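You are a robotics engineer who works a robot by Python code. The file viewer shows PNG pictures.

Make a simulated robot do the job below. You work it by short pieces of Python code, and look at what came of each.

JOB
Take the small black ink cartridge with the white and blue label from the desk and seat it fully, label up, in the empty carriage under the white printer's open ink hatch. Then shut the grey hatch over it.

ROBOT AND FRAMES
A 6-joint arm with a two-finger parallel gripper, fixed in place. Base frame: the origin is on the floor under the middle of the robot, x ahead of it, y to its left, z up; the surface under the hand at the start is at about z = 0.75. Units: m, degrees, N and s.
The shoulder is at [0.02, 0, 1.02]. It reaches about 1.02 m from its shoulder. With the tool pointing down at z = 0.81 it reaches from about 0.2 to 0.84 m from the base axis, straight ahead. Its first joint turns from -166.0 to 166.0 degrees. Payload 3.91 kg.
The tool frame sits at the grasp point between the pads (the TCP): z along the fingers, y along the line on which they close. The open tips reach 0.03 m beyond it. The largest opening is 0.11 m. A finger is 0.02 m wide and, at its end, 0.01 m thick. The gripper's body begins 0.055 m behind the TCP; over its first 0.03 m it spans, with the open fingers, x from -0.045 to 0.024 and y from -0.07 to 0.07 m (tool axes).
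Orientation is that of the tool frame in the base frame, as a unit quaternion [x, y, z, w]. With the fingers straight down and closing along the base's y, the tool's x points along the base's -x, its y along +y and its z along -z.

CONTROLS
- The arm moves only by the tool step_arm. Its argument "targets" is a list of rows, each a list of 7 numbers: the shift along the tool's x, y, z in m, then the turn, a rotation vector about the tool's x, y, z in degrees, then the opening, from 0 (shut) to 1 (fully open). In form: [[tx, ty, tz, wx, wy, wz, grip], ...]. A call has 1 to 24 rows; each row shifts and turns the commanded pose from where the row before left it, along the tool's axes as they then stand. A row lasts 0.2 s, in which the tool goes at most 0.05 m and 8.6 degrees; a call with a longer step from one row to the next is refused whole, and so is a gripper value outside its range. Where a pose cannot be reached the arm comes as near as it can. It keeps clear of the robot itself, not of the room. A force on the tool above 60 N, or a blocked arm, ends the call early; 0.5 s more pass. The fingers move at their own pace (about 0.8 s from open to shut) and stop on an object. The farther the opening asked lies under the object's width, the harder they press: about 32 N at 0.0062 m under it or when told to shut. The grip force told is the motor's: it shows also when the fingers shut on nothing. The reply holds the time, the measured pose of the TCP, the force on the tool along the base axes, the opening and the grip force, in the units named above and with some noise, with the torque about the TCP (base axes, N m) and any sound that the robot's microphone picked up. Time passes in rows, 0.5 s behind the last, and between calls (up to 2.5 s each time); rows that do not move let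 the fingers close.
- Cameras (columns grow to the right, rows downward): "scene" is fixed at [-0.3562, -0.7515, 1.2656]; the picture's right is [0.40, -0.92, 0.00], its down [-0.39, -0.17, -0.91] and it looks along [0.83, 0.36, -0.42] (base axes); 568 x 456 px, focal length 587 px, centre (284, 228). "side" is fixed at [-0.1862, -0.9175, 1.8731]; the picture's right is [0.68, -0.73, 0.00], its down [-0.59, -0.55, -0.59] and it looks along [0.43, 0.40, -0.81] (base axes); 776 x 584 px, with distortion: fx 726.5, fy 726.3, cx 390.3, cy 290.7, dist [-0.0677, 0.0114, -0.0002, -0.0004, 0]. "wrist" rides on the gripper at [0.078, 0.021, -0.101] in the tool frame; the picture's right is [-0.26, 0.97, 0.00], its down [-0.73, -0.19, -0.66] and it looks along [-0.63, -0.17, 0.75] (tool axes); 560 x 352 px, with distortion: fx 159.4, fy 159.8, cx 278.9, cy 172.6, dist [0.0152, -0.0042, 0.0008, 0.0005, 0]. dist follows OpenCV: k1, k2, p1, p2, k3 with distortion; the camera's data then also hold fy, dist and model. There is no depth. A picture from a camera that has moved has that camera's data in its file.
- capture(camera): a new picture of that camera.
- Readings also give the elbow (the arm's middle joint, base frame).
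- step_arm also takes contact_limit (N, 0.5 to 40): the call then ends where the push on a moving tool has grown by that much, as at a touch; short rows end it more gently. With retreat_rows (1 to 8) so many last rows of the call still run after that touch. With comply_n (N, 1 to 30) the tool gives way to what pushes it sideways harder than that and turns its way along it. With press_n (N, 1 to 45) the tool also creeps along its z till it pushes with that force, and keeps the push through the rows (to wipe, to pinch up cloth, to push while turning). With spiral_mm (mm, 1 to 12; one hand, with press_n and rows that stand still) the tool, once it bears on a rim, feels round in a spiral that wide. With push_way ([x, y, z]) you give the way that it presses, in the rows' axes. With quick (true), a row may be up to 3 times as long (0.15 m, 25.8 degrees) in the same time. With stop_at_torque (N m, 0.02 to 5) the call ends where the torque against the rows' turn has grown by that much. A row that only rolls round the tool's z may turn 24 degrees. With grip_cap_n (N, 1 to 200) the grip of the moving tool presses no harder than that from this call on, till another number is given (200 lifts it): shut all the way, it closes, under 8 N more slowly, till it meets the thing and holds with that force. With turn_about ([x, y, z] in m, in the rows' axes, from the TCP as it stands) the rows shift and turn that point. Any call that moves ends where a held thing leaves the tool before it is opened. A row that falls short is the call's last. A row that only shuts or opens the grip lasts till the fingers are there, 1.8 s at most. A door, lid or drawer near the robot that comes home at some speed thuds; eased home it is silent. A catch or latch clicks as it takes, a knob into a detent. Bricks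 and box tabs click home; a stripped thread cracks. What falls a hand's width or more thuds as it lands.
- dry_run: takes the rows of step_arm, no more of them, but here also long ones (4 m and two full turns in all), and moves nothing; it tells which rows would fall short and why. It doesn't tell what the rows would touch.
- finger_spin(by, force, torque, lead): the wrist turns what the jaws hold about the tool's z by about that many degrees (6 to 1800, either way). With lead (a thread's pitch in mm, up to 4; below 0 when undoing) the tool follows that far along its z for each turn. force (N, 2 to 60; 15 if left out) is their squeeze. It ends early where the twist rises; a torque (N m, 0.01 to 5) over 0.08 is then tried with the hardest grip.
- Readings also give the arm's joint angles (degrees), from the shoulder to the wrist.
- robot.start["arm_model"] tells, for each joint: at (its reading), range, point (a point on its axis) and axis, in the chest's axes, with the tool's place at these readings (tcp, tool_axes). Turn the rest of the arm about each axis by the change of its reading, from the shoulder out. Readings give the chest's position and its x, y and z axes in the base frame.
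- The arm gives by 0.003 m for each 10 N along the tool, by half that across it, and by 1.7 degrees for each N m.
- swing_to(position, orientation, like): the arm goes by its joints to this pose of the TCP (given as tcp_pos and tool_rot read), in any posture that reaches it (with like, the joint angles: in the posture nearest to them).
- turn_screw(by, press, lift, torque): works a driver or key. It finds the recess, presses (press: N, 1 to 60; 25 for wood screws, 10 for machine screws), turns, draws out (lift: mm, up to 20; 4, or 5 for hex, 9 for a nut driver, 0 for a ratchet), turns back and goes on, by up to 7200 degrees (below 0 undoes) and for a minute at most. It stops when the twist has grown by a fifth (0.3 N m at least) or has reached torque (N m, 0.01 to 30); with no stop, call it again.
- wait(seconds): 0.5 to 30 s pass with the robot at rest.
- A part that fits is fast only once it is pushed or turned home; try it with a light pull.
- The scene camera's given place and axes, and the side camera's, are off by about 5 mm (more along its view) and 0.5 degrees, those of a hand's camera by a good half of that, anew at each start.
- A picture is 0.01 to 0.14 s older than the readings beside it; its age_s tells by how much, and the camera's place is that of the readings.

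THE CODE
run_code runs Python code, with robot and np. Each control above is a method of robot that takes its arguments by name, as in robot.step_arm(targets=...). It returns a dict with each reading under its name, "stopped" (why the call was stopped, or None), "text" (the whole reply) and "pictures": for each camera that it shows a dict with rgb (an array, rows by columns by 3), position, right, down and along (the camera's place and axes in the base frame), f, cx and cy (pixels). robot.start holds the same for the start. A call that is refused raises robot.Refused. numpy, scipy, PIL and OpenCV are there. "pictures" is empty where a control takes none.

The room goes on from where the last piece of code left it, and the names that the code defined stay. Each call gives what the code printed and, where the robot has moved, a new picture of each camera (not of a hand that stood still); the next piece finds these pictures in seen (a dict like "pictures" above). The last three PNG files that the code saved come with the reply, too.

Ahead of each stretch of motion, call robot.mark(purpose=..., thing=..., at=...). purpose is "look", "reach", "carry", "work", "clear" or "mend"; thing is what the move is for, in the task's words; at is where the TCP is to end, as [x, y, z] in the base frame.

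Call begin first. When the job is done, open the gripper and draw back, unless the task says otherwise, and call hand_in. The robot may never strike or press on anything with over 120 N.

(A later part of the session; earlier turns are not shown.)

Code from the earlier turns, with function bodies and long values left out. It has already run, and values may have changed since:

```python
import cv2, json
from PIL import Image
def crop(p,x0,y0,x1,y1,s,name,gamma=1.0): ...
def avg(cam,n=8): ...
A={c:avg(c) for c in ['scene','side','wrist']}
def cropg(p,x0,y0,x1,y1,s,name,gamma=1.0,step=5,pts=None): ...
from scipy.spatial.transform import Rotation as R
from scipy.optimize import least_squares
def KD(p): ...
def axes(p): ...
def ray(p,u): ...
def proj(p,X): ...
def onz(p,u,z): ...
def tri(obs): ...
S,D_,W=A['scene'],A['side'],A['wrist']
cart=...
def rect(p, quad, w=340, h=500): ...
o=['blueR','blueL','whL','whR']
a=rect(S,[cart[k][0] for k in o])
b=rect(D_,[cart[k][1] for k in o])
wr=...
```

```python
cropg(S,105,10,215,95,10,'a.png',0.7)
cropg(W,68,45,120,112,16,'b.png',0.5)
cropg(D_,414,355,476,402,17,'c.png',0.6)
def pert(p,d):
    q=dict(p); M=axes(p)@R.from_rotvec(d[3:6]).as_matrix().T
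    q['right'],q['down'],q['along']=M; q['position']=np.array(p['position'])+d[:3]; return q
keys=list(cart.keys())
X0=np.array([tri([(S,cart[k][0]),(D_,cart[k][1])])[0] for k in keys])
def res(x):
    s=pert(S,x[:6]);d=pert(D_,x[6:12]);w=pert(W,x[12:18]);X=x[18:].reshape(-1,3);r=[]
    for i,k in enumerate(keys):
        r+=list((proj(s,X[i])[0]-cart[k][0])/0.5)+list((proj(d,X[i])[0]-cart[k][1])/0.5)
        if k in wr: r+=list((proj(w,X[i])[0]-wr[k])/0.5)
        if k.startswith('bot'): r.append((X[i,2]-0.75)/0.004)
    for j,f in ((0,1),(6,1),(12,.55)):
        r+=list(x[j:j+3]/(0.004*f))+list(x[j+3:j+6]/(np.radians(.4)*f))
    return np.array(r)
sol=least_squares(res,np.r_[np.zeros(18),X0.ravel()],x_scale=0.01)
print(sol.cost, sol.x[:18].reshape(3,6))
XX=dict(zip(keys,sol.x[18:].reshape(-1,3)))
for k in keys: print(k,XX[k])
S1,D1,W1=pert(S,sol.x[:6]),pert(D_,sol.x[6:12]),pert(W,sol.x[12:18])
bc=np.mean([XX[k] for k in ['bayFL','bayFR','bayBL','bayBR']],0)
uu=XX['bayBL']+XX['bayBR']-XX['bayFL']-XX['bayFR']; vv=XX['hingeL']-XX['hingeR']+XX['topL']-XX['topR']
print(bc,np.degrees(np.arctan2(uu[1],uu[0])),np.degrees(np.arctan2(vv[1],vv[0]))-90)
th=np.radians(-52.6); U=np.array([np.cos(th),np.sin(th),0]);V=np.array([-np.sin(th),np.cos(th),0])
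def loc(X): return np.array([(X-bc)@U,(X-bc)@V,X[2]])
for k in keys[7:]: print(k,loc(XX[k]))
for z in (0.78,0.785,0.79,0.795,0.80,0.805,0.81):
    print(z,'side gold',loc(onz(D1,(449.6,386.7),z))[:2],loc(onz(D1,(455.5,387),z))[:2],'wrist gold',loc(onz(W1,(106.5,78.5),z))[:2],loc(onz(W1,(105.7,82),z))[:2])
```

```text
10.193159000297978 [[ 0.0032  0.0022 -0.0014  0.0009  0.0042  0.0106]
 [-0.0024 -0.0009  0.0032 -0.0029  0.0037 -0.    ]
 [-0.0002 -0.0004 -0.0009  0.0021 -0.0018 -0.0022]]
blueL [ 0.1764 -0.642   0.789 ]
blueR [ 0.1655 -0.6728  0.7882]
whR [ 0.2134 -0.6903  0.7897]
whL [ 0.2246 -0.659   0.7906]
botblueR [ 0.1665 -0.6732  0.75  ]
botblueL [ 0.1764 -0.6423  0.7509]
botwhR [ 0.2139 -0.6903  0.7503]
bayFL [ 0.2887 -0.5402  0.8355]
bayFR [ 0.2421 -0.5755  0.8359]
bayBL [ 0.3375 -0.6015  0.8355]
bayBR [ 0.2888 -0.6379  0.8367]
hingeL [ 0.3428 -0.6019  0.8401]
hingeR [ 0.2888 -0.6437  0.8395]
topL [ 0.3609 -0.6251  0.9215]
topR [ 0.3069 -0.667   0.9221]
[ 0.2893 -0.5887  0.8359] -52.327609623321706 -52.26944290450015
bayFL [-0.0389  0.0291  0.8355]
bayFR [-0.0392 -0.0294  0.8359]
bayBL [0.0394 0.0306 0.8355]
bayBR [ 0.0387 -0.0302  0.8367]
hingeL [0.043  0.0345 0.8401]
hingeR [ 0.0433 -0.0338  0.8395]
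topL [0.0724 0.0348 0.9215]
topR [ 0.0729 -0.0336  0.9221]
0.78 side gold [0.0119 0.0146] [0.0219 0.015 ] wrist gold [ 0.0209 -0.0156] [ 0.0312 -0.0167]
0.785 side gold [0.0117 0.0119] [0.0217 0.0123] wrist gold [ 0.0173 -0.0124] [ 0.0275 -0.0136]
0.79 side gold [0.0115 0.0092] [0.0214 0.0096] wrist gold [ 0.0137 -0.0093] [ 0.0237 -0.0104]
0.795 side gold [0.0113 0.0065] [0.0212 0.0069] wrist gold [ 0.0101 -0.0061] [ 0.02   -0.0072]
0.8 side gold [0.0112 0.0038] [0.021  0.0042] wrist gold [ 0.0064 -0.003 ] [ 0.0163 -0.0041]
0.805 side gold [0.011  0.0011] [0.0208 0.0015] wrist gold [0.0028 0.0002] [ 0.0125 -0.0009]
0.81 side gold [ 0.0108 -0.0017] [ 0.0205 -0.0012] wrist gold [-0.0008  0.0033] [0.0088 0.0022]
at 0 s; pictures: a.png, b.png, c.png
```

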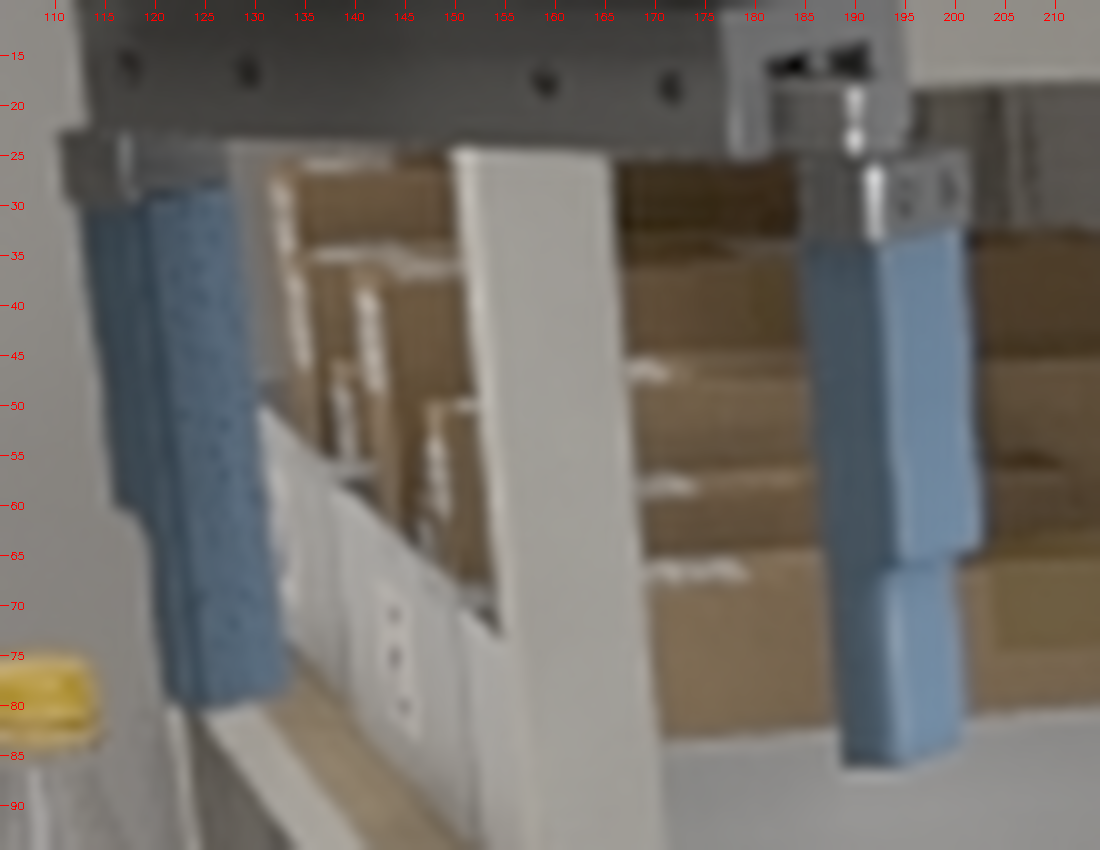

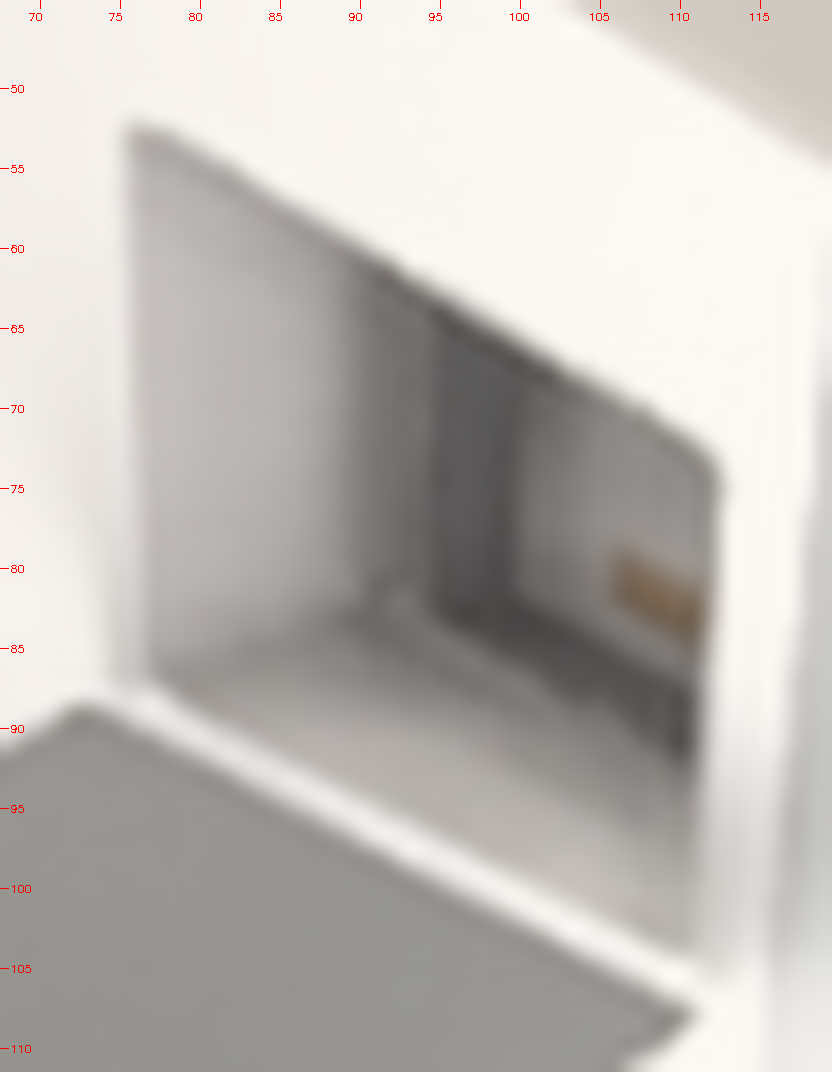

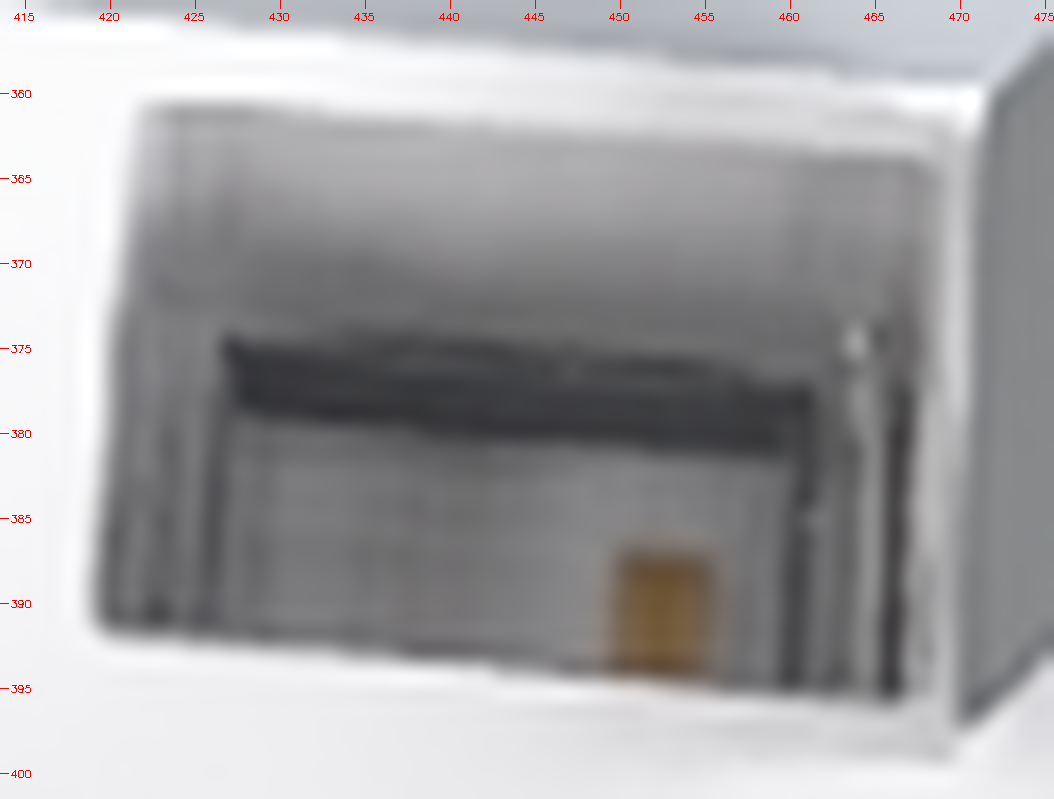

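```python
for n,a,b in [('paperL',(429,120),(568,204)),('paperR',(479,147),(573,283)),('trayR',(478,195),(555,318)),('disp',(446,427),(447,491)),('tabL',(431,236.5),(502,343.5)),('tabR',(444,247),(502,361)),('prFR',(325,347),(391,410))]:
    X,e=tri([(S1,a),(D1,b)]); print(n,X,loc(X),e)
for z in (0.793,0.806):
    print(z,[loc(onz(D1,u,z))[:2] for u in [(427.5,379),(460,381.5),(426.5,374.3),(461.5,377)]],[loc(onz(W1,u,z))[:2] for u in [(99.7,82),(94.5,83)]])
def Ryaw(deg):
    a=np.radians(deg); x=np.array([np.cos(a),np.sin(a),0]); z=np.array([0,0,-1.]); return R.from_matrix(np.c_[x,np.cross(z,x),z])
def yaw_of(r): x=r.as_matrix()[:,0]; return np.degrees(np.arctan2(x[1],x[0]))
def rows_from(p0,r0,poses):
    rows=[];p=np.array(p0,float);r=r0
    for (q,s,g) in poses:
        rows.append([*map(float,r.inv().apply(np.array(q)-p)),*map(float,np.degrees((r.inv()*s).as_rotvec())),float(g)]); p=np.array(q,float);r=s
    return rows
def ease(n,ramp=3):
    w=np.array([min(1,(i+1)/(ramp+1),(n-i)/(ramp+1)) for i in range(n)]); return np.cumsum(w)/w.sum()
cmd={'p':np.array(robot.start['tcp_pos']),'r':R.from_quat(robot.start['tool_rot']),'g':1.0}
last=robot.start
def go(poses,dry=False,**kw):
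    global last
    rows=rows_from(cmd['p'],cmd['r'],poses)
    if dry: print(robot.dry_run(targets=rows)['text']); return
    last=robot.step_arm(targets=rows,**kw); print(last['text'])
    cmd.update(p=np.array(poses[-1][0],float),r=poses[-1][1],g=poses[-1][2])
    if last['stopped']: cmd.update(p=np.array(last['tcp_pos']),r=R.from_quat(last['tool_rot']))
    return last
cc=np.mean([XX[k] for k in ['blueL','blueR','whL','whR']],0); dd=XX['whL']+XX['whR']-XX['blueL']-XX['blueR']; ww=XX['blueL']+XX['whL']-XX['blueR']-XX['whR']
print(cc,np.degrees(np.arctan2(dd[1],dd[0])),np.degrees(np.arctan2(ww[1],ww[0]))-90,np.linalg.norm(dd)/2,np.linalg.norm(ww)/2)
p0=cmd['p'].copy(); p1=np.array([0.232,-0.575,0.945])
leg1=[(p0+(p1-p0)*s,Ryaw(180-160*s),1-0.45*s) for s in ease(23,3)]
go(leg1,dry=True)
go(leg1+[(np.array([cc[0],cc[1],0.86]),Ryaw(-20),.5),(np.array([cc[0],cc[1],0.80]),Ryaw(-20),.5)][1:],dry=True)
```

```text
paperL [ 0.5736 -0.5873  1.0257] [0.1715 0.2268 1.0257] [array([0.8, 0.3]), array([-0.6, -0.5])]
paperR [ 0.4488 -0.6812  1.0276] [0.1703 0.0705 1.0276] [array([2.4, 0.9]), array([-1.7, -1.5])]
trayR [ 0.4168 -0.6878  0.9725] [0.1561 0.0412 0.9725] [array([-0.4, -0.2]), array([0.3, 0.2])]
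disp [ 0.1589 -0.7106  0.8013] [ 0.0176 -0.1776  0.8013] [array([-0.4, -0.3]), array([0.2, 0.3])]
tabL [ 0.3509 -0.644   0.9311] [0.0814 0.0154 0.9311] [array([0.5, 0.2]), array([-0.4, -0.3])]
tabR [ 0.3261 -0.6642  0.9318] [ 0.0823 -0.0166  0.9318] [array([-0.1, -0. ]), array([0.1, 0.1])]
prFR [ 0.1852 -0.5643  0.843 ] [-0.0826 -0.0678  0.843 ] [array([2.7, 1.2]), array([-1.7, -1.4])]
0.793 [array([-0.0266,  0.0185]), array([0.0283, 0.0192]), array([-0.029 ,  0.0274]), array([0.0305, 0.0281])] [array([ 0.0301, -0.0197]), array([ 0.0402, -0.0293])]
0.806 [array([-0.0266,  0.0113]), array([0.0277, 0.012 ]), array([-0.029 ,  0.0201]), array([0.0298, 0.0208])] [array([ 0.0201, -0.0111]), array([ 0.0299, -0.0205])]
[ 0.195  -0.666   0.7894] -19.724417567813585 -19.558174562983027 0.05102346948577065 0.03295420756254192
every row is in reach
every row is in reach
at 0 s; pictures: scene, wrist, side
```

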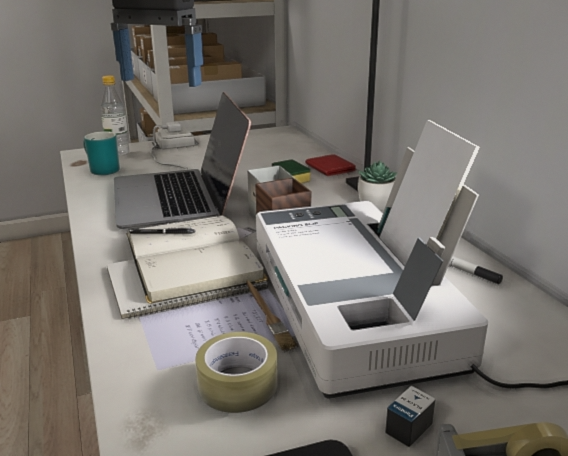

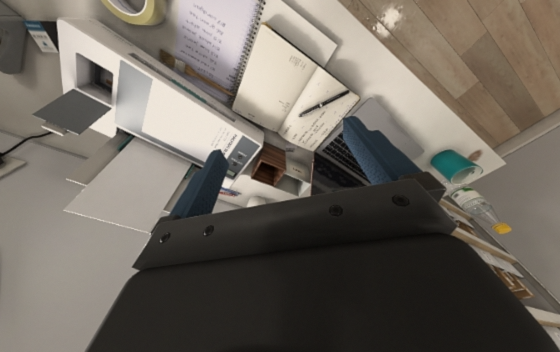

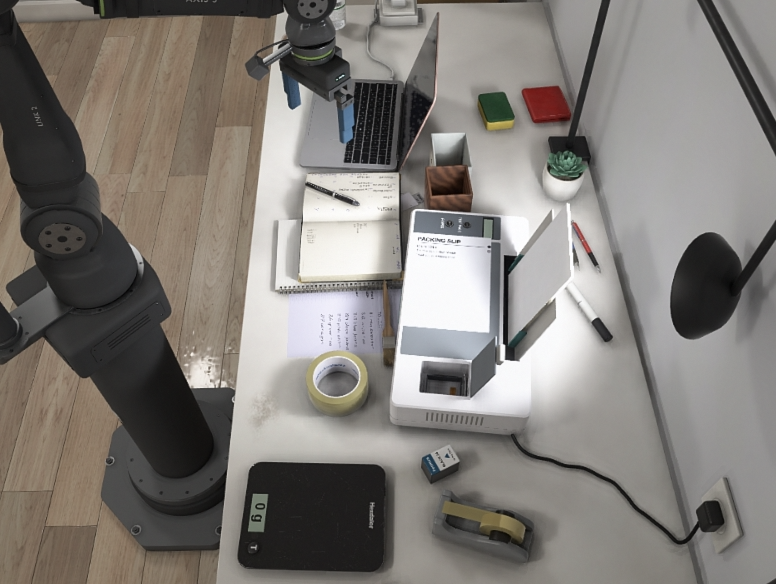

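```python
robot.mark(purpose='reach',thing='ink cartridge',at=[float(cc[0]),float(cc[1]),0.802])
go(leg1)
B={c:avg(c,6) for c in ['scene','side','wrist']}
st1=robot.capture(camera='wrist')
print({k:v for k,v in B['wrist'].items() if k not in('rgb','f64')})
cropg(B['wrist'],200,0,400,130,6,'a.png',0.7,step=10)
```

```text
time_s: 5.1
tcp_pos: [0.2317, -0.5765, 0.9454]
tool_rot: [0.985, 0.173, -0.003, -0.002]
ft_force: [-0.1, 0.1, 0.4]
torque: [0.01, -0.02, 0.03]
finger_gap: 0.0609
gripper_force: 0.1
joint angles: [69.7, 43.2, 0.0, 71.9, -0.3, 65.2, 90.5]
elbow: [0.1114, -0.2472, 1.3474]
joints allow a turn about the tool's z of: [80.0, -260.0]
chest position: [0.0005, 0.0006, 1.0203]
chest axes: [[1.0, 0.0, 0.0], [0.0, 1.0, 0.0], [0.0, 0.0, 1.0]]
{'position': array([ 0.313 , -0.5693,  1.0468]), 'right': array([ 0.0848, -0.9964, -0.0039]), 'down': array([-0.7491, -0.0663,  0.6592]), 'along': array([-0.657 , -0.0529, -0.752 ]), 'f': 159.4, 'cx': 278.9, 'cy': 172.6, 'fy': 159.8, 'dist': array([ 0.0152, -0.0042,  0.0008,  0.0005,  0.    ]), 'model': 'radial', 'age_s': 0.026}
at 5 s; pictures: scene, wrist, side, a.png
```

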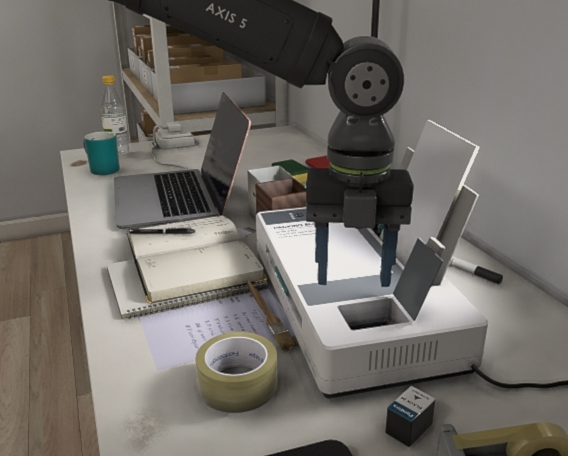

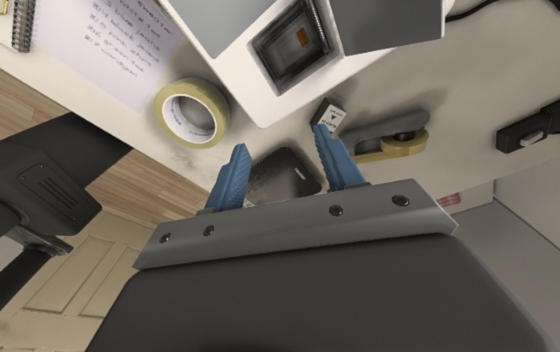

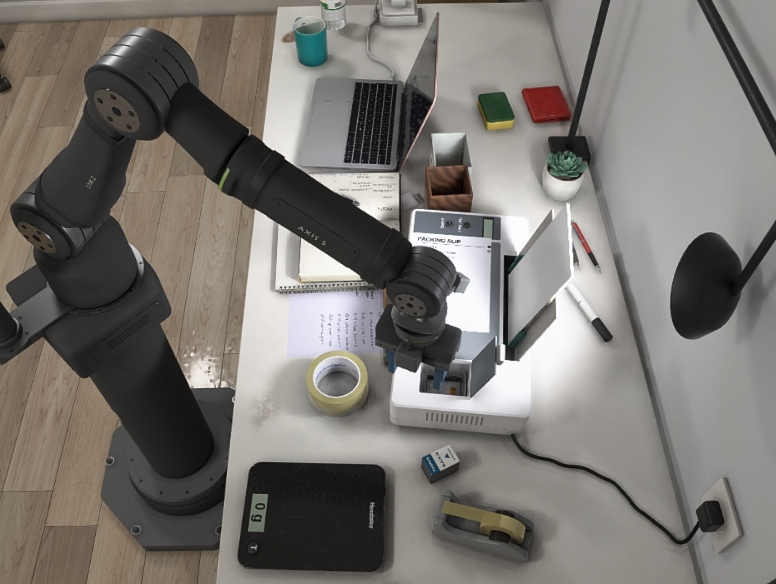

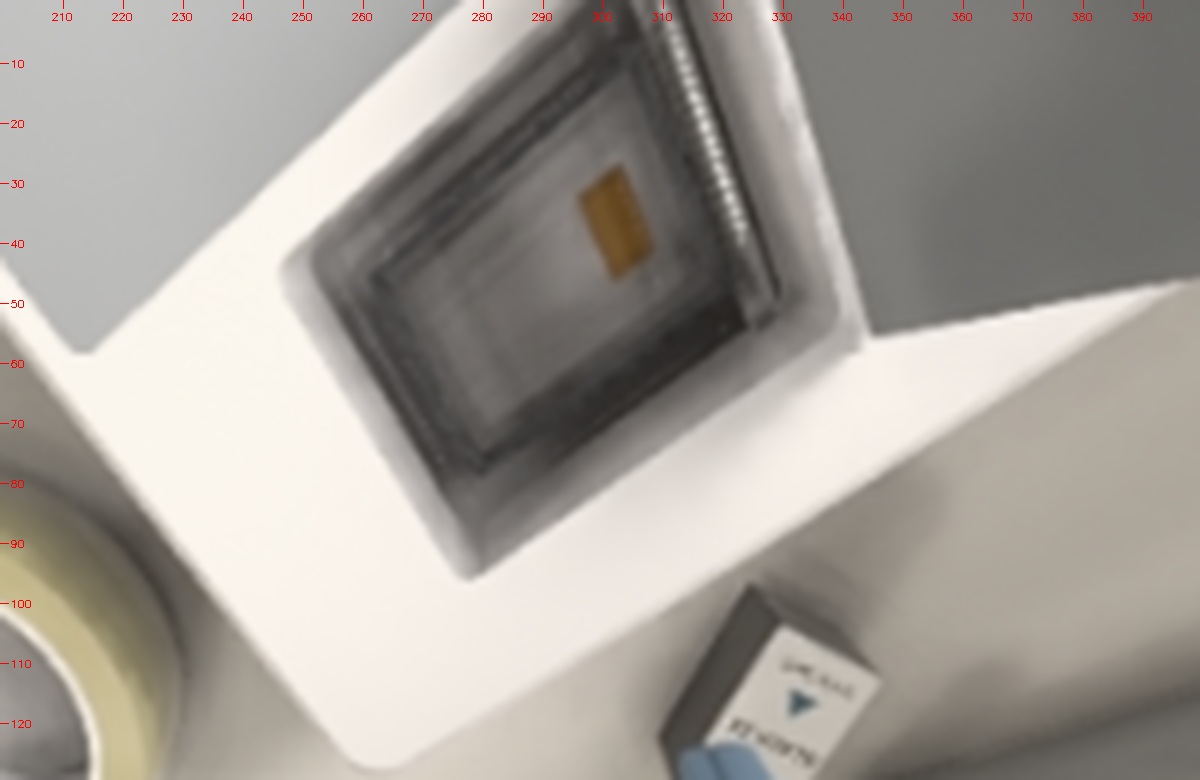

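```python
cropg(B['wrist'],240,0,350,102,10,'a.png',0.6,step=5)
cropg(B['wrist'],300,90,360,150,16,'b.png',0.8,step=5)
rr=R.from_quat(last['tool_rot']); tp=np.array(last['tcp_pos']); g=last['finger_gap']/2
tips=np.array([tp+rr.apply([x,s*y,0.03]) for s in(-1,1) for x in(-.01,.01) for y in (g,g+.01)])
cropg(B['scene'],300,215,405,300,10,'c.png',0.7,pts=proj(S1,tips))
print(proj(S1,tips))
```

```text
[[326.812  282.1117]
 [318.2747 281.7821]
 [326.9112 273.7879]
 [318.5927 273.4743]
 [379.1508 284.1324]
 [387.8024 284.4664]
 [377.9    275.7101]
 [386.3269 276.0277]]
at 5 s; pictures: a.png, b.png, c.png
```

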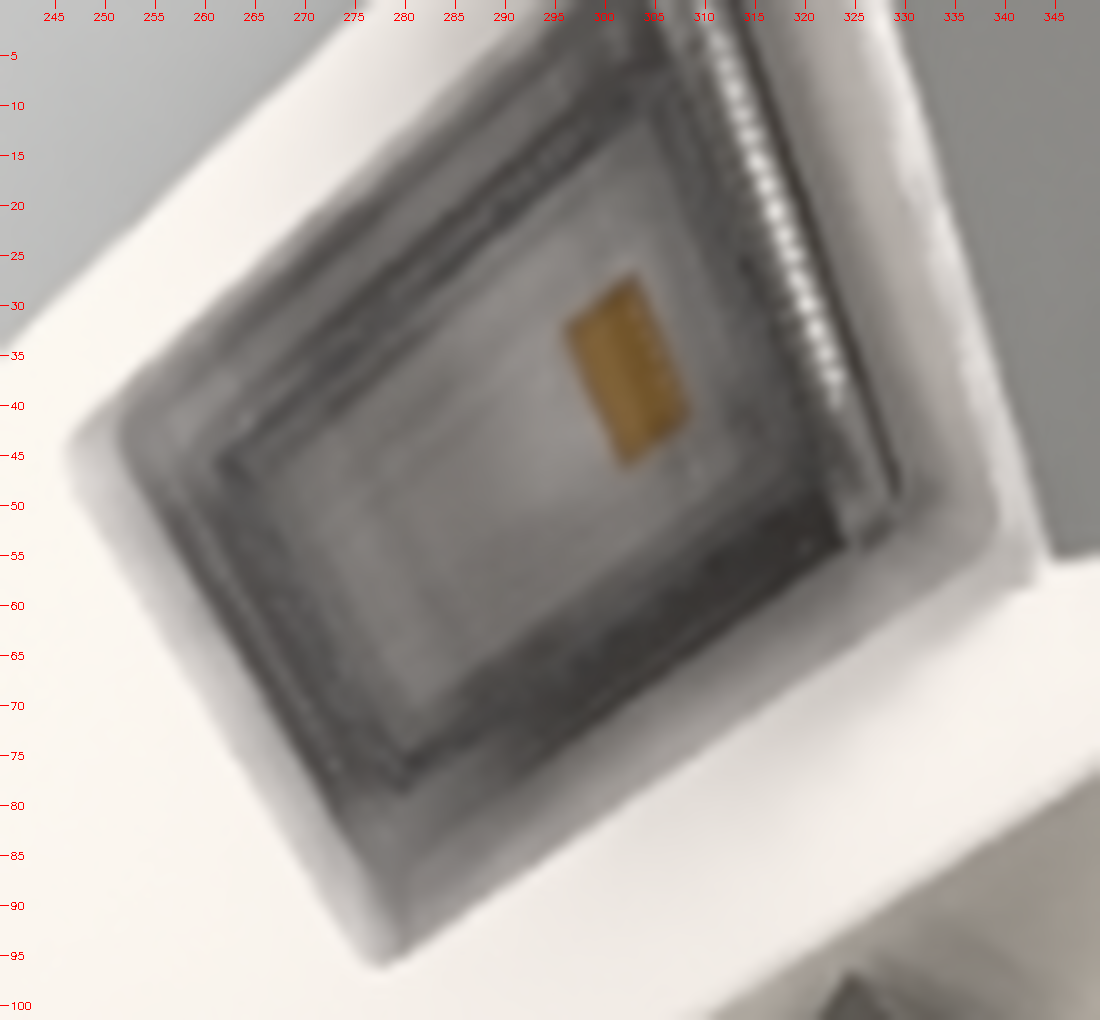

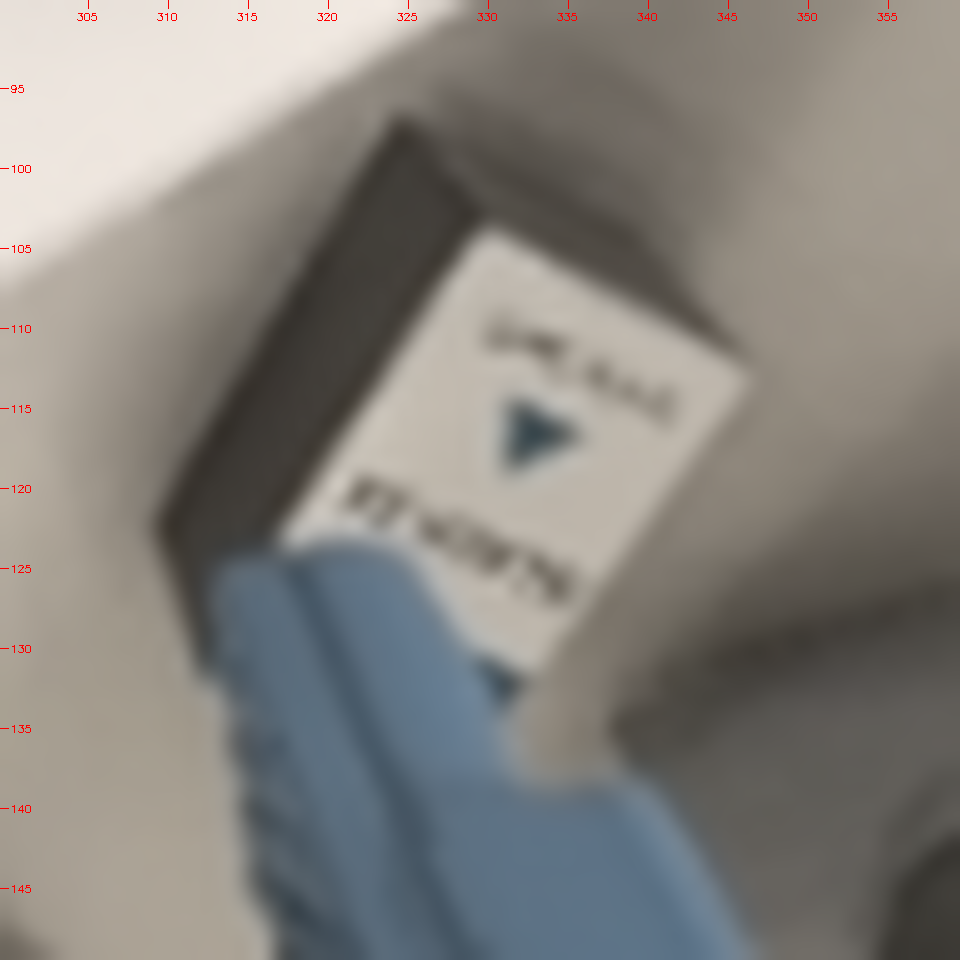

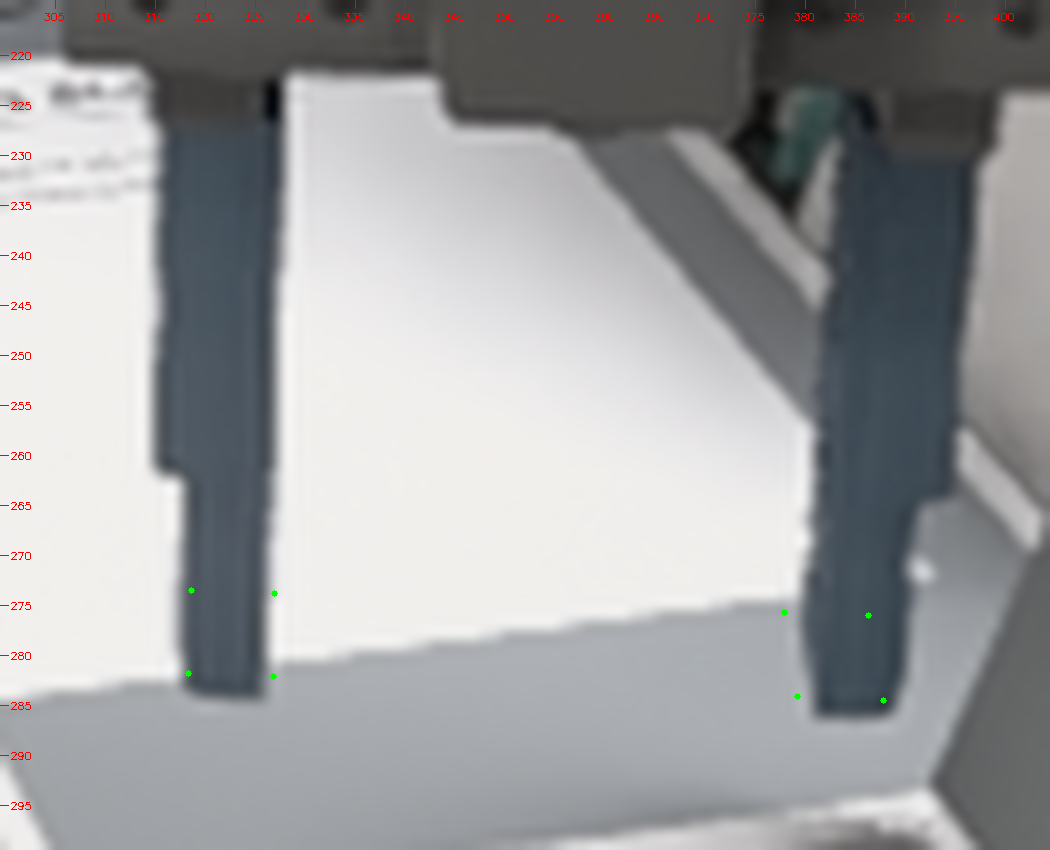

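```python
def pertc(p,d):  # error in camera's own axes (mount error)
    q=dict(p); M=axes(p); q['position']=np.array(p['position'])+M.T@d[:3]
    q['right'],q['down'],q['along']=R.from_rotvec(d[3:6]).as_matrix().T@M; return q
obs=[]  # (camkey, pointkey, pixel)
cams={'S':S,'D':D_,'W0':W,'W1':B['wrist']}
for k in keys:
    obs+= [('S',k,cart[k][0]),('D',k,cart[k][1])]
    if k in wr: obs.append(('W0',k,wr[k]))
for k,u in {'bayFR':(277.5,97.2),'bayFL':(245,43.7),'bayBR':(340.3,53.5),'hingeR':(344.6,56),'whL':(329.8,103.2),'whR':(346.8,112.6),'botblueL':(309,122.3),'botwhL':(324.5,96.3),'gBL':(303.2,26.2),'gFL':(295.7,32),'gFR':(302,47),'gBR':(309,41.7)}.items(): obs.append(('W1',k,u))
obs+=[('D','gFL',(449.6,386.7)),('D','gBL',(455.5,387)),('W0','gFR',(106.5,78.5)),('W0','gBR',(105.7,82.3))]
fixed={}
fixed['t1']=tp+rr.apply([-.009,-(g+.006),0.03]); fixed['t2']=tp+rr.apply([-.009,(g+.006),0.03])
obs+=[('S','t1',(321.9,284.3)),('S','t2',(384.8,286.2))]
def camfit(x,key):
    if key=='S': return pertc(cams[key],x[:6])
    if key=='D': return pertc(cams[key],x[6:12])
    return pertc(cams[key],x[12:18])
# structured model: cartridge box (x,y,yaw,L,W,H,z0), bay (x,y,yaw,L,W,z), gold(u0,u1,hw,z), hatch(u,z,hw,u2,z2)
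def model(m):
    P={}
    x,y,a,L,Wd,H,z0=m[:7]; e=np.array([np.cos(a),np.sin(a),0]);f=np.array([-np.sin(a),np.cos(a),0]);c=np.array([x,y,z0])
    for n,s in(('blue',-1),('wh',1)):
        for l,t in(('L',1),('R',-1)):
            P['bot'+n+l]=c+e*s*L/2+f*t*Wd/2; P[n+l]=P['bot'+n+l]+[0,0,H]
    x,y,a,L,Wd,z=m[7:13]; e=np.array([np.cos(a),np.sin(a),0]);f=np.array([-np.sin(a),np.cos(a),0]);c=np.array([x,y,0])
    u0,u1,hw,zg,hu,hz,hh,tu,tz=m[13:22]
    for l,t in(('L',1),('R',-1)):
        P['bayF'+l]=c-e*L/2+f*t*Wd/2+[0,0,z];P['bayB'+l]=c+e*L/2+f*t*Wd/2+[0,0,z]
        P['gF'+l]=c+e*u0+f*t*hw+[0,0,zg];P['gB'+l]=c+e*u1+f*t*hw+[0,0,zg]
        P['hinge'+l]=c+e*hu+f*t*hh+[0,0,hz];P['top'+l]=c+e*tu+f*t*hh+[0,0,tz]
    P.update(fixed); return P
def res2(x):
    P=model(x[18:]); C={k:camfit(x,k) for k in cams}; r=[]
    for c,k,u in obs: r+=list((proj(C[c],P[k])[0]-u)/(1.0 if k in fixed else 0.5))
    r.append((x[24]-0.75)/0.004)
    for j,f in ((0,1),(6,1),(12,.55)):
        r+=list(x[j:j+3]/(0.004*f))+list(x[j+3:j+6]/(np.radians(.4)*f))
    return np.array(r)
x0=np.r_[np.zeros(18),.195,-.666,np.radians(-19.7),.051,.033,.039,.75,.2893,-.5887,np.radians(-52.3),.078,.06,.836,.011,.021,.008,.793,.043,.84,.034,.072,.922]
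def fit():
    global sol,M_
    sol=least_squares(res2,x0,x_scale=0.01); M_=sol.x[18:]
    sd=np.sqrt(np.diag(np.linalg.inv(sol.jac.T@sol.jac)))
    print(sol.cost,'\n',sol.x[:18].reshape(3,6)); print('cart',M_[:7],np.degrees(M_[2]),sd[18:25]);print('bay',M_[7:13],np.degrees(M_[9]),sd[25:31]);print('gold/hatch',M_[13:])
    r=sol.fun[:2*len(obs)].reshape(-1,2)*.5
    print([(o[0],o[1],np.round(e,1)) for o,e in zip(obs,r) if np.abs(e).max()>0.8])
fit()
bc=np.array([M_[7],M_[8],0]);th=M_[9];U=np.array([np.cos(th),np.sin(th),0]);V=np.array([-np.sin(th),np.cos(th),0])
def ortho(p,z,name,half=0.05,px=900):
    gq=np.linspace(-half,half,px); uu,vv=np.meshgrid(gq,-gq)
    X=bc+uu[...,None]*U+vv[...,None]*V+[0,0,z]; m=proj(p,X.reshape(-1,3)).reshape(px,px,2).astype(np.float32)
    im=cv2.remap(p['f64'].astype(np.float32),m[...,0],m[...,1],cv2.INTER_CUBIC); im=np.clip(255*(np.clip(im,0,255)/255)**.6,0,255).astype(np.uint8).copy()
    for t in np.arange(-.04,.041,.01):
        q=int((t+half)/(2*half)*(px-1))
        for t2 in np.arange(-.04,.041,.01): cv2.drawMarker(im,(q,int((t2+half)/(2*half)*(px-1))),(255,0,0),cv2.MARKER_CROSS,8)
    Image.fromarray(im).save(name)
ortho(camfit(sol.x,'W1'),0.806,'a.png');ortho(camfit(sol.x,'W1'),M_[16],'b.png')
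```

```text
32.0083422115997 
 [[-0.0001 -0.002   0.0079 -0.0018 -0.0106  0.0005]
 [ 0.0002 -0.0004 -0.0035 -0.0008  0.001   0.0017]
 [ 0.001   0.0029  0.0038 -0.0025  0.0028  0.0047]]
cart [ 0.2012 -0.6641 -0.3428  0.0513  0.0331  0.0385  0.7498] -19.63847295192959 [0.0009 0.0008 0.0063 0.0004 0.0003 0.0006 0.0013]
bay [ 0.2956 -0.587  -0.9162  0.0786  0.06    0.8357] -52.49668930541972 [0.0007 0.0007 0.004  0.0005 0.0004 0.0011]
gold/hatch [0.0113 0.021  0.0081 0.7926 0.0428 0.8394 0.0342 0.0727 0.9215]
[('S', 'whL', array([0.2, 1. ])), ('W0', 'bayBR', array([0.3, 0.9]))]
at 5 s; pictures: a.png, b.png
```

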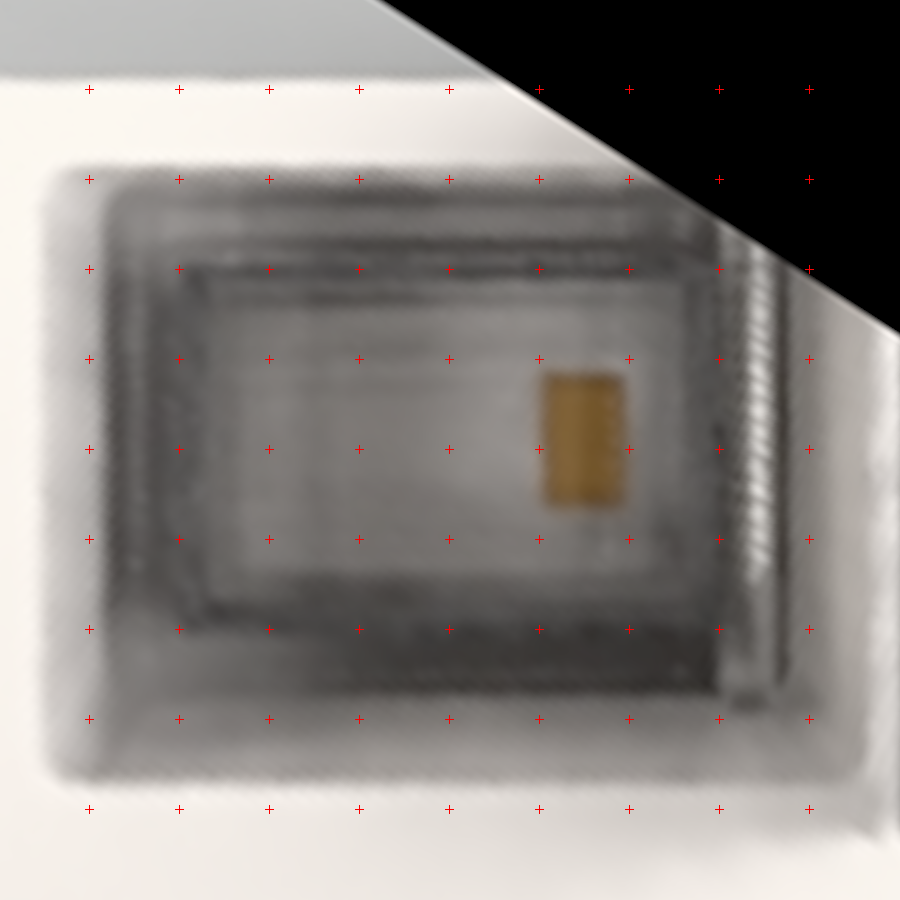

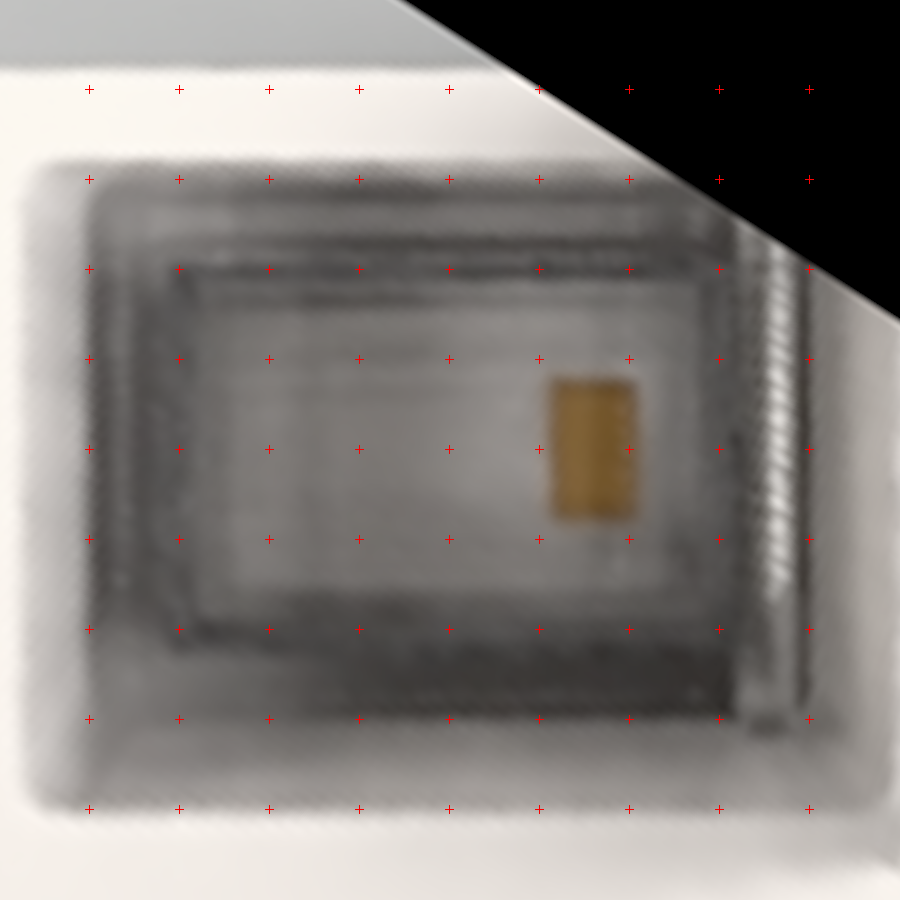

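```python
def bez(pts,s):
    pts=[np.array(p,float) for p in pts]
    while len(pts)>1: pts=[a+(b-a)*s for a,b in zip(pts[:-1],pts[1:])]
    return pts[0]
hv=np.array([0.2005,-0.6642,0.836]); p0=cmd['p'].copy()
ss=ease(10,2)
leg2=[(bez([p0,[0.203,-0.655,0.94],[hv[0],hv[1],0.91],hv],s),Ryaw(20-39.6*min(1,s/0.8)),0.55-0.08*min(1,s/0.6)) for s in ss]
for q,r,g in leg2: print(q, 'cam',loc(q+r.apply([0.078,0.021,-0.101])),'tips',loc(q+r.apply([0,-.04,.03])),loc(q+r.apply([0,.04,.03])))
go(leg2)
C={c:avg(c,6) for c in ['scene','side','wrist']}
cropg(C['wrist'],220,70,350,190,8,'a.png',0.8,step=5)
cropg(C['scene'],360,330,470,456,8,'b.png',0.7,step=5)
```

```text
[ 0.2285 -0.5846  0.9442] cam [0.0032 0.0146 1.0452] tips [-0.0804 -0.0384  0.9142] [-0.005  -0.0652  0.9142]
[ 0.2223 -0.6018  0.9419] cam [ 0.0177 -0.0042  1.0429] tips [-0.0695 -0.0511  0.9119] [ 0.0038 -0.0833  0.9119]
[ 0.2148 -0.6227  0.9363] cam [ 0.0362 -0.0287  1.0373] tips [-0.0555 -0.0659  0.9063] [ 0.0139 -0.1058  0.9063]
[ 0.2093 -0.6384  0.9278] cam [ 0.0511 -0.0491  1.0288] tips [-0.0441 -0.0762  0.8978] [ 0.0206 -0.1233  0.8978]
[ 0.2054 -0.6496  0.9164] cam [ 0.0628 -0.0661  1.0174] tips [-0.0348 -0.0828  0.8864] [ 0.0244 -0.1366  0.8864]
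[ 0.2028 -0.6571  0.9017] cam [ 0.0714 -0.0803  1.0027] tips [-0.0274 -0.0864  0.8717] [ 0.0257 -0.1462  0.8717]
[ 0.2013 -0.6615  0.8835] cam [ 0.0775 -0.0921  0.9845] tips [-0.0214 -0.0876  0.8535] [ 0.0249 -0.1528  0.8535]
[ 0.2007 -0.6636  0.8617] cam [ 0.0799 -0.0973  0.9627] tips [-0.0187 -0.0884  0.8317] [ 0.0248 -0.1556  0.8317]
[ 0.2005 -0.6641  0.845 ] cam [ 0.0802 -0.0977  0.946 ] tips [-0.0184 -0.0888  0.815 ] [ 0.0251 -0.156   0.815 ]
[ 0.2005 -0.6642  0.836 ] cam [ 0.0803 -0.0977  0.937 ] tips [-0.0183 -0.0889  0.806 ] [ 0.0251 -0.1561  0.806 ]
time_s: 7.6
tcp_pos: [0.2005, -0.6654, 0.8354]
tool_rot: [0.985, -0.172, 0.0, -0.001]
ft_force: [-0.6, 1.0, -0.4]
torque: [0.0, 0.0, 0.0]
finger_gap: 0.0524
gripper_force: 0.0
joint angles: [74.8, 60.3, 0.0, 57.6, 0.1, 62.1, 124.9]
elbow: [0.112, -0.3364, 1.2549]
joints allow a turn about the tool's z of: [40.0, -290.0]
chest position: [0.0005, 0.0006, 1.0203]
chest axes: [[1.0, 0.0, 0.0], [0.0, 1.0, 0.0], [0.0, 0.0, 1.0]]
at 8 s; pictures: scene, wrist, side, a.png, b.png
```

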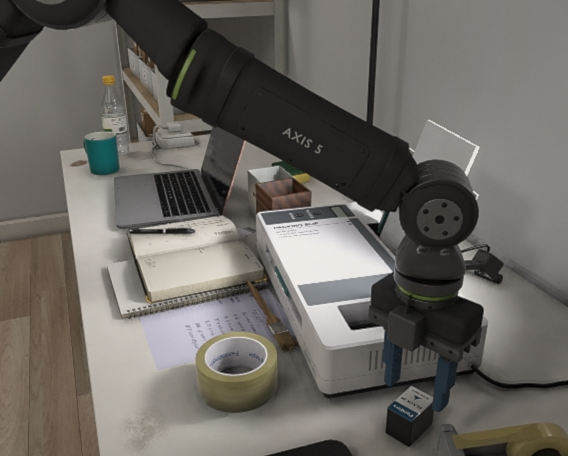

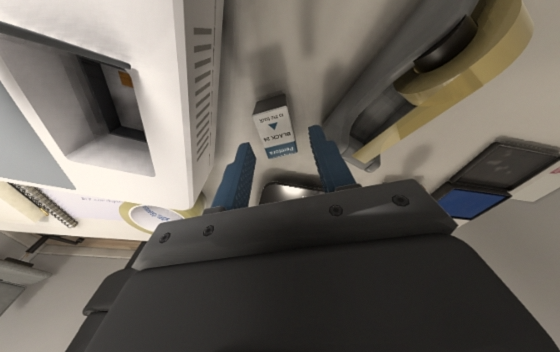

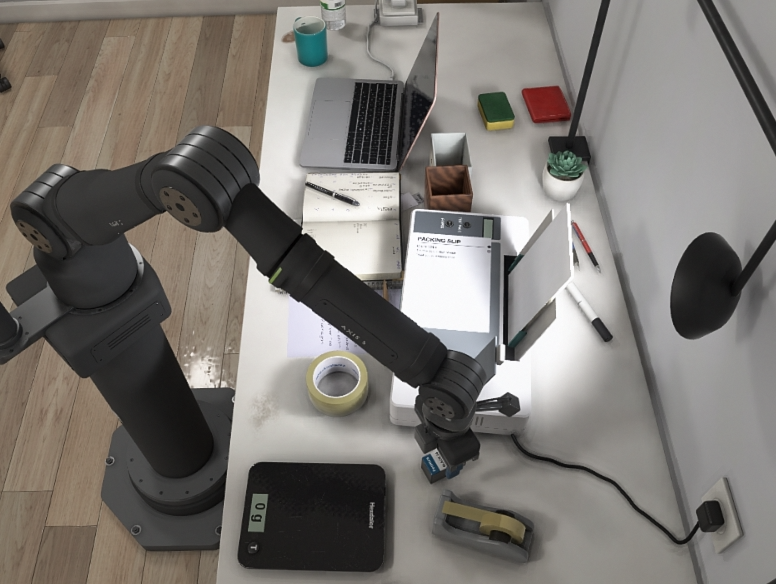

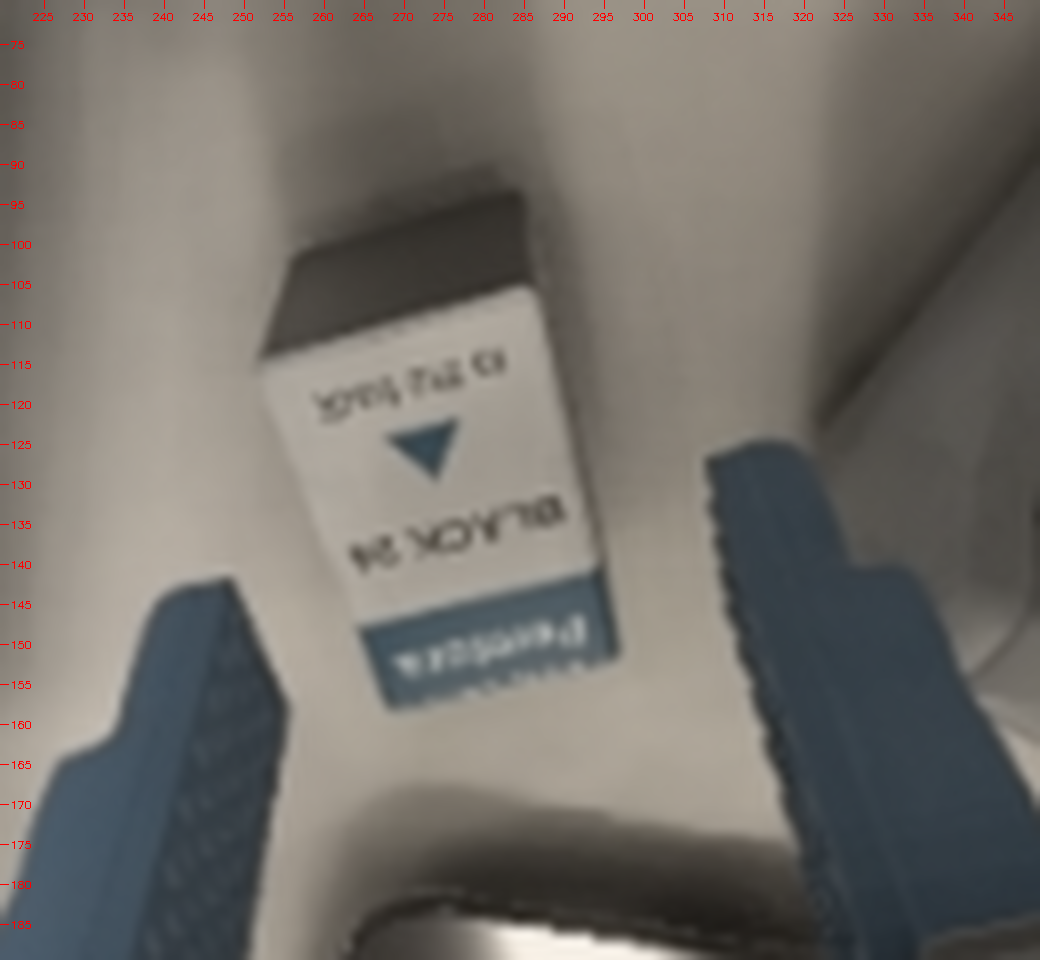

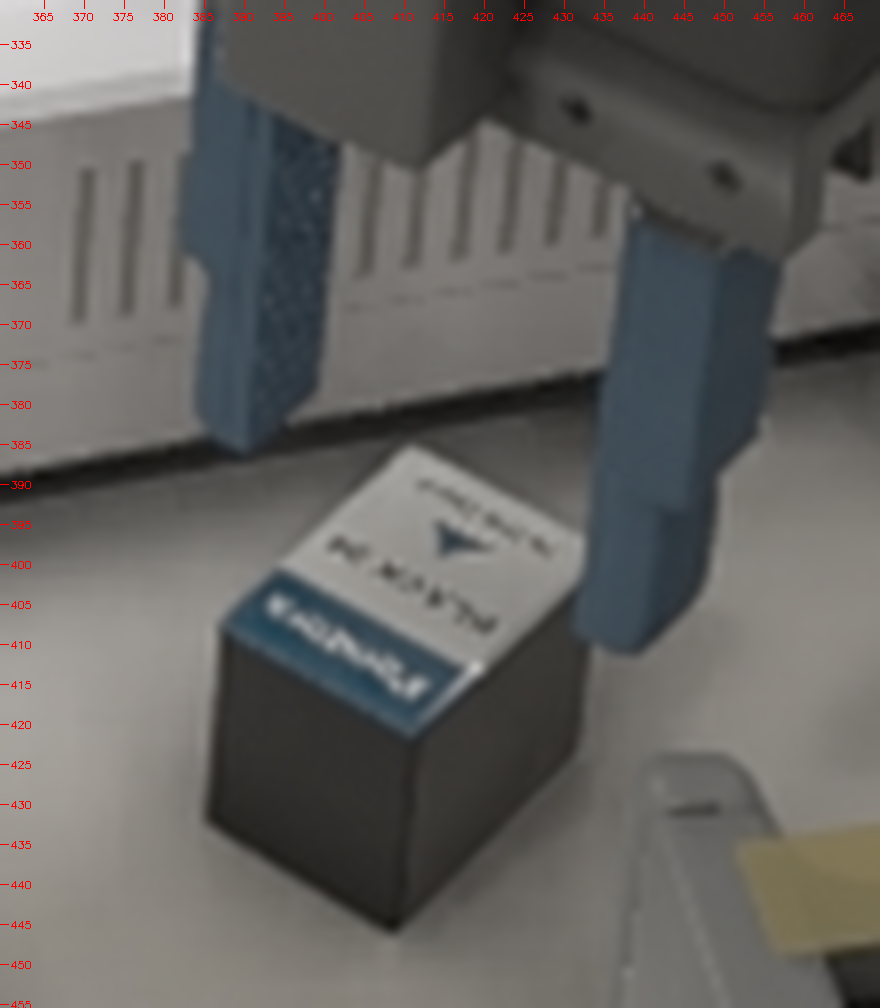

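```python
cams['W2']=C['wrist']
for k,u in {'whL':(251.6,114.5),'whR':(286.7,104.8),'blueL':(268,158.7),'blueR':(297.3,152),'botwhL':(256.2,100.5),'botwhR':(284.8,92.8)}.items(): obs.append(('W2',k,u))
rr=R.from_quat(last['tool_rot']); tp=np.array(last['tcp_pos']); g=last['finger_gap']/2
fixed['f1']=tp+rr.apply([.009,-(g+.0005),0.03]); fixed['f2']=tp+rr.apply([.009,(g+.0005),0.03]); fixed['f3']=tp+rr.apply([-.009,-(g+.0005),0.03]);fixed['f4']=tp+rr.apply([-.009,(g+.0005),0.03])
w2=camfit(sol.x,'W2'); s2=camfit(sol.x,'S')
for k in('f1','f2','f3','f4'): print(k,proj(w2,fixed[k]),proj(s2,fixed[k]))
obs+=[('W2','f1',(248.5,141.5)),('W2','f2',(307.5,126.5)),('W2','f3',(255.8,158)),('S','f3',(390.5,386.7)),('S','f1',(399.3,378.3)),('S','f4',(431.3,408.7))]
cropg(C['wrist'],0,10,170,185,6,'a.png',0.7,step=5)
fit()
r=sol.fun[:2*len(obs)].reshape(-1,2); print(r[-12:])
```

```text
f1 [[245.9227 140.0581]] [[398.4255 377.7461]]
f2 [[303.1242 125.6857]] [[438.0275 398.8852]]
f3 [[252.9807 155.5762]] [[389.7795 384.9989]]
f4 [[306.2241 143.2251]] [[429.6492 406.8879]]
49.21815599261559 
 [[ 0.0009 -0.0027  0.0091 -0.0024 -0.0136  0.0023]
 [-0.0002 -0.0003 -0.002  -0.0002  0.0001  0.0015]
 [-0.0017  0.0024  0.005  -0.0019  0.0044  0.0081]]
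cart [ 0.201  -0.6623 -0.3472  0.0512  0.0331  0.0386  0.7499] -19.895955290446942 [0.0004 0.0003 0.0048 0.0003 0.0003 0.0005 0.0008]
bay [ 0.2951 -0.5851 -0.9181  0.0783  0.0597  0.8359] -52.60190396042616 [0.0004 0.0004 0.0034 0.0004 0.0004 0.0007]
gold/hatch [0.0113 0.0209 0.0081 0.793  0.0426 0.8395 0.034  0.0726 0.9214]
[('W0', 'blueR', array([-1. , -0.8])), ('S', 'whL', array([0.3, 1.1])), ('W0', 'bayBR', array([0.3, 0.9])), ('W1', 'hingeR', array([0.9, 0.1])), ('W2', 'f3', array([-0.3, -0.9]))]
[[-0.41    0.135 ]
 [-1.0424  0.1415]
 [ 0.2264 -1.1847]
 [-0.7862 -0.8116]
 [-1.1009  1.365 ]
 [-0.2272 -0.227 ]
 [-0.2379 -0.9539]
 [-1.4002 -0.6087]
 [-0.5686 -1.8579]
 [ 0.7285 -1.2905]
 [ 0.5964 -0.1815]
 [-0.0778 -1.3478]]
at 8 s; pictures: a.png
```

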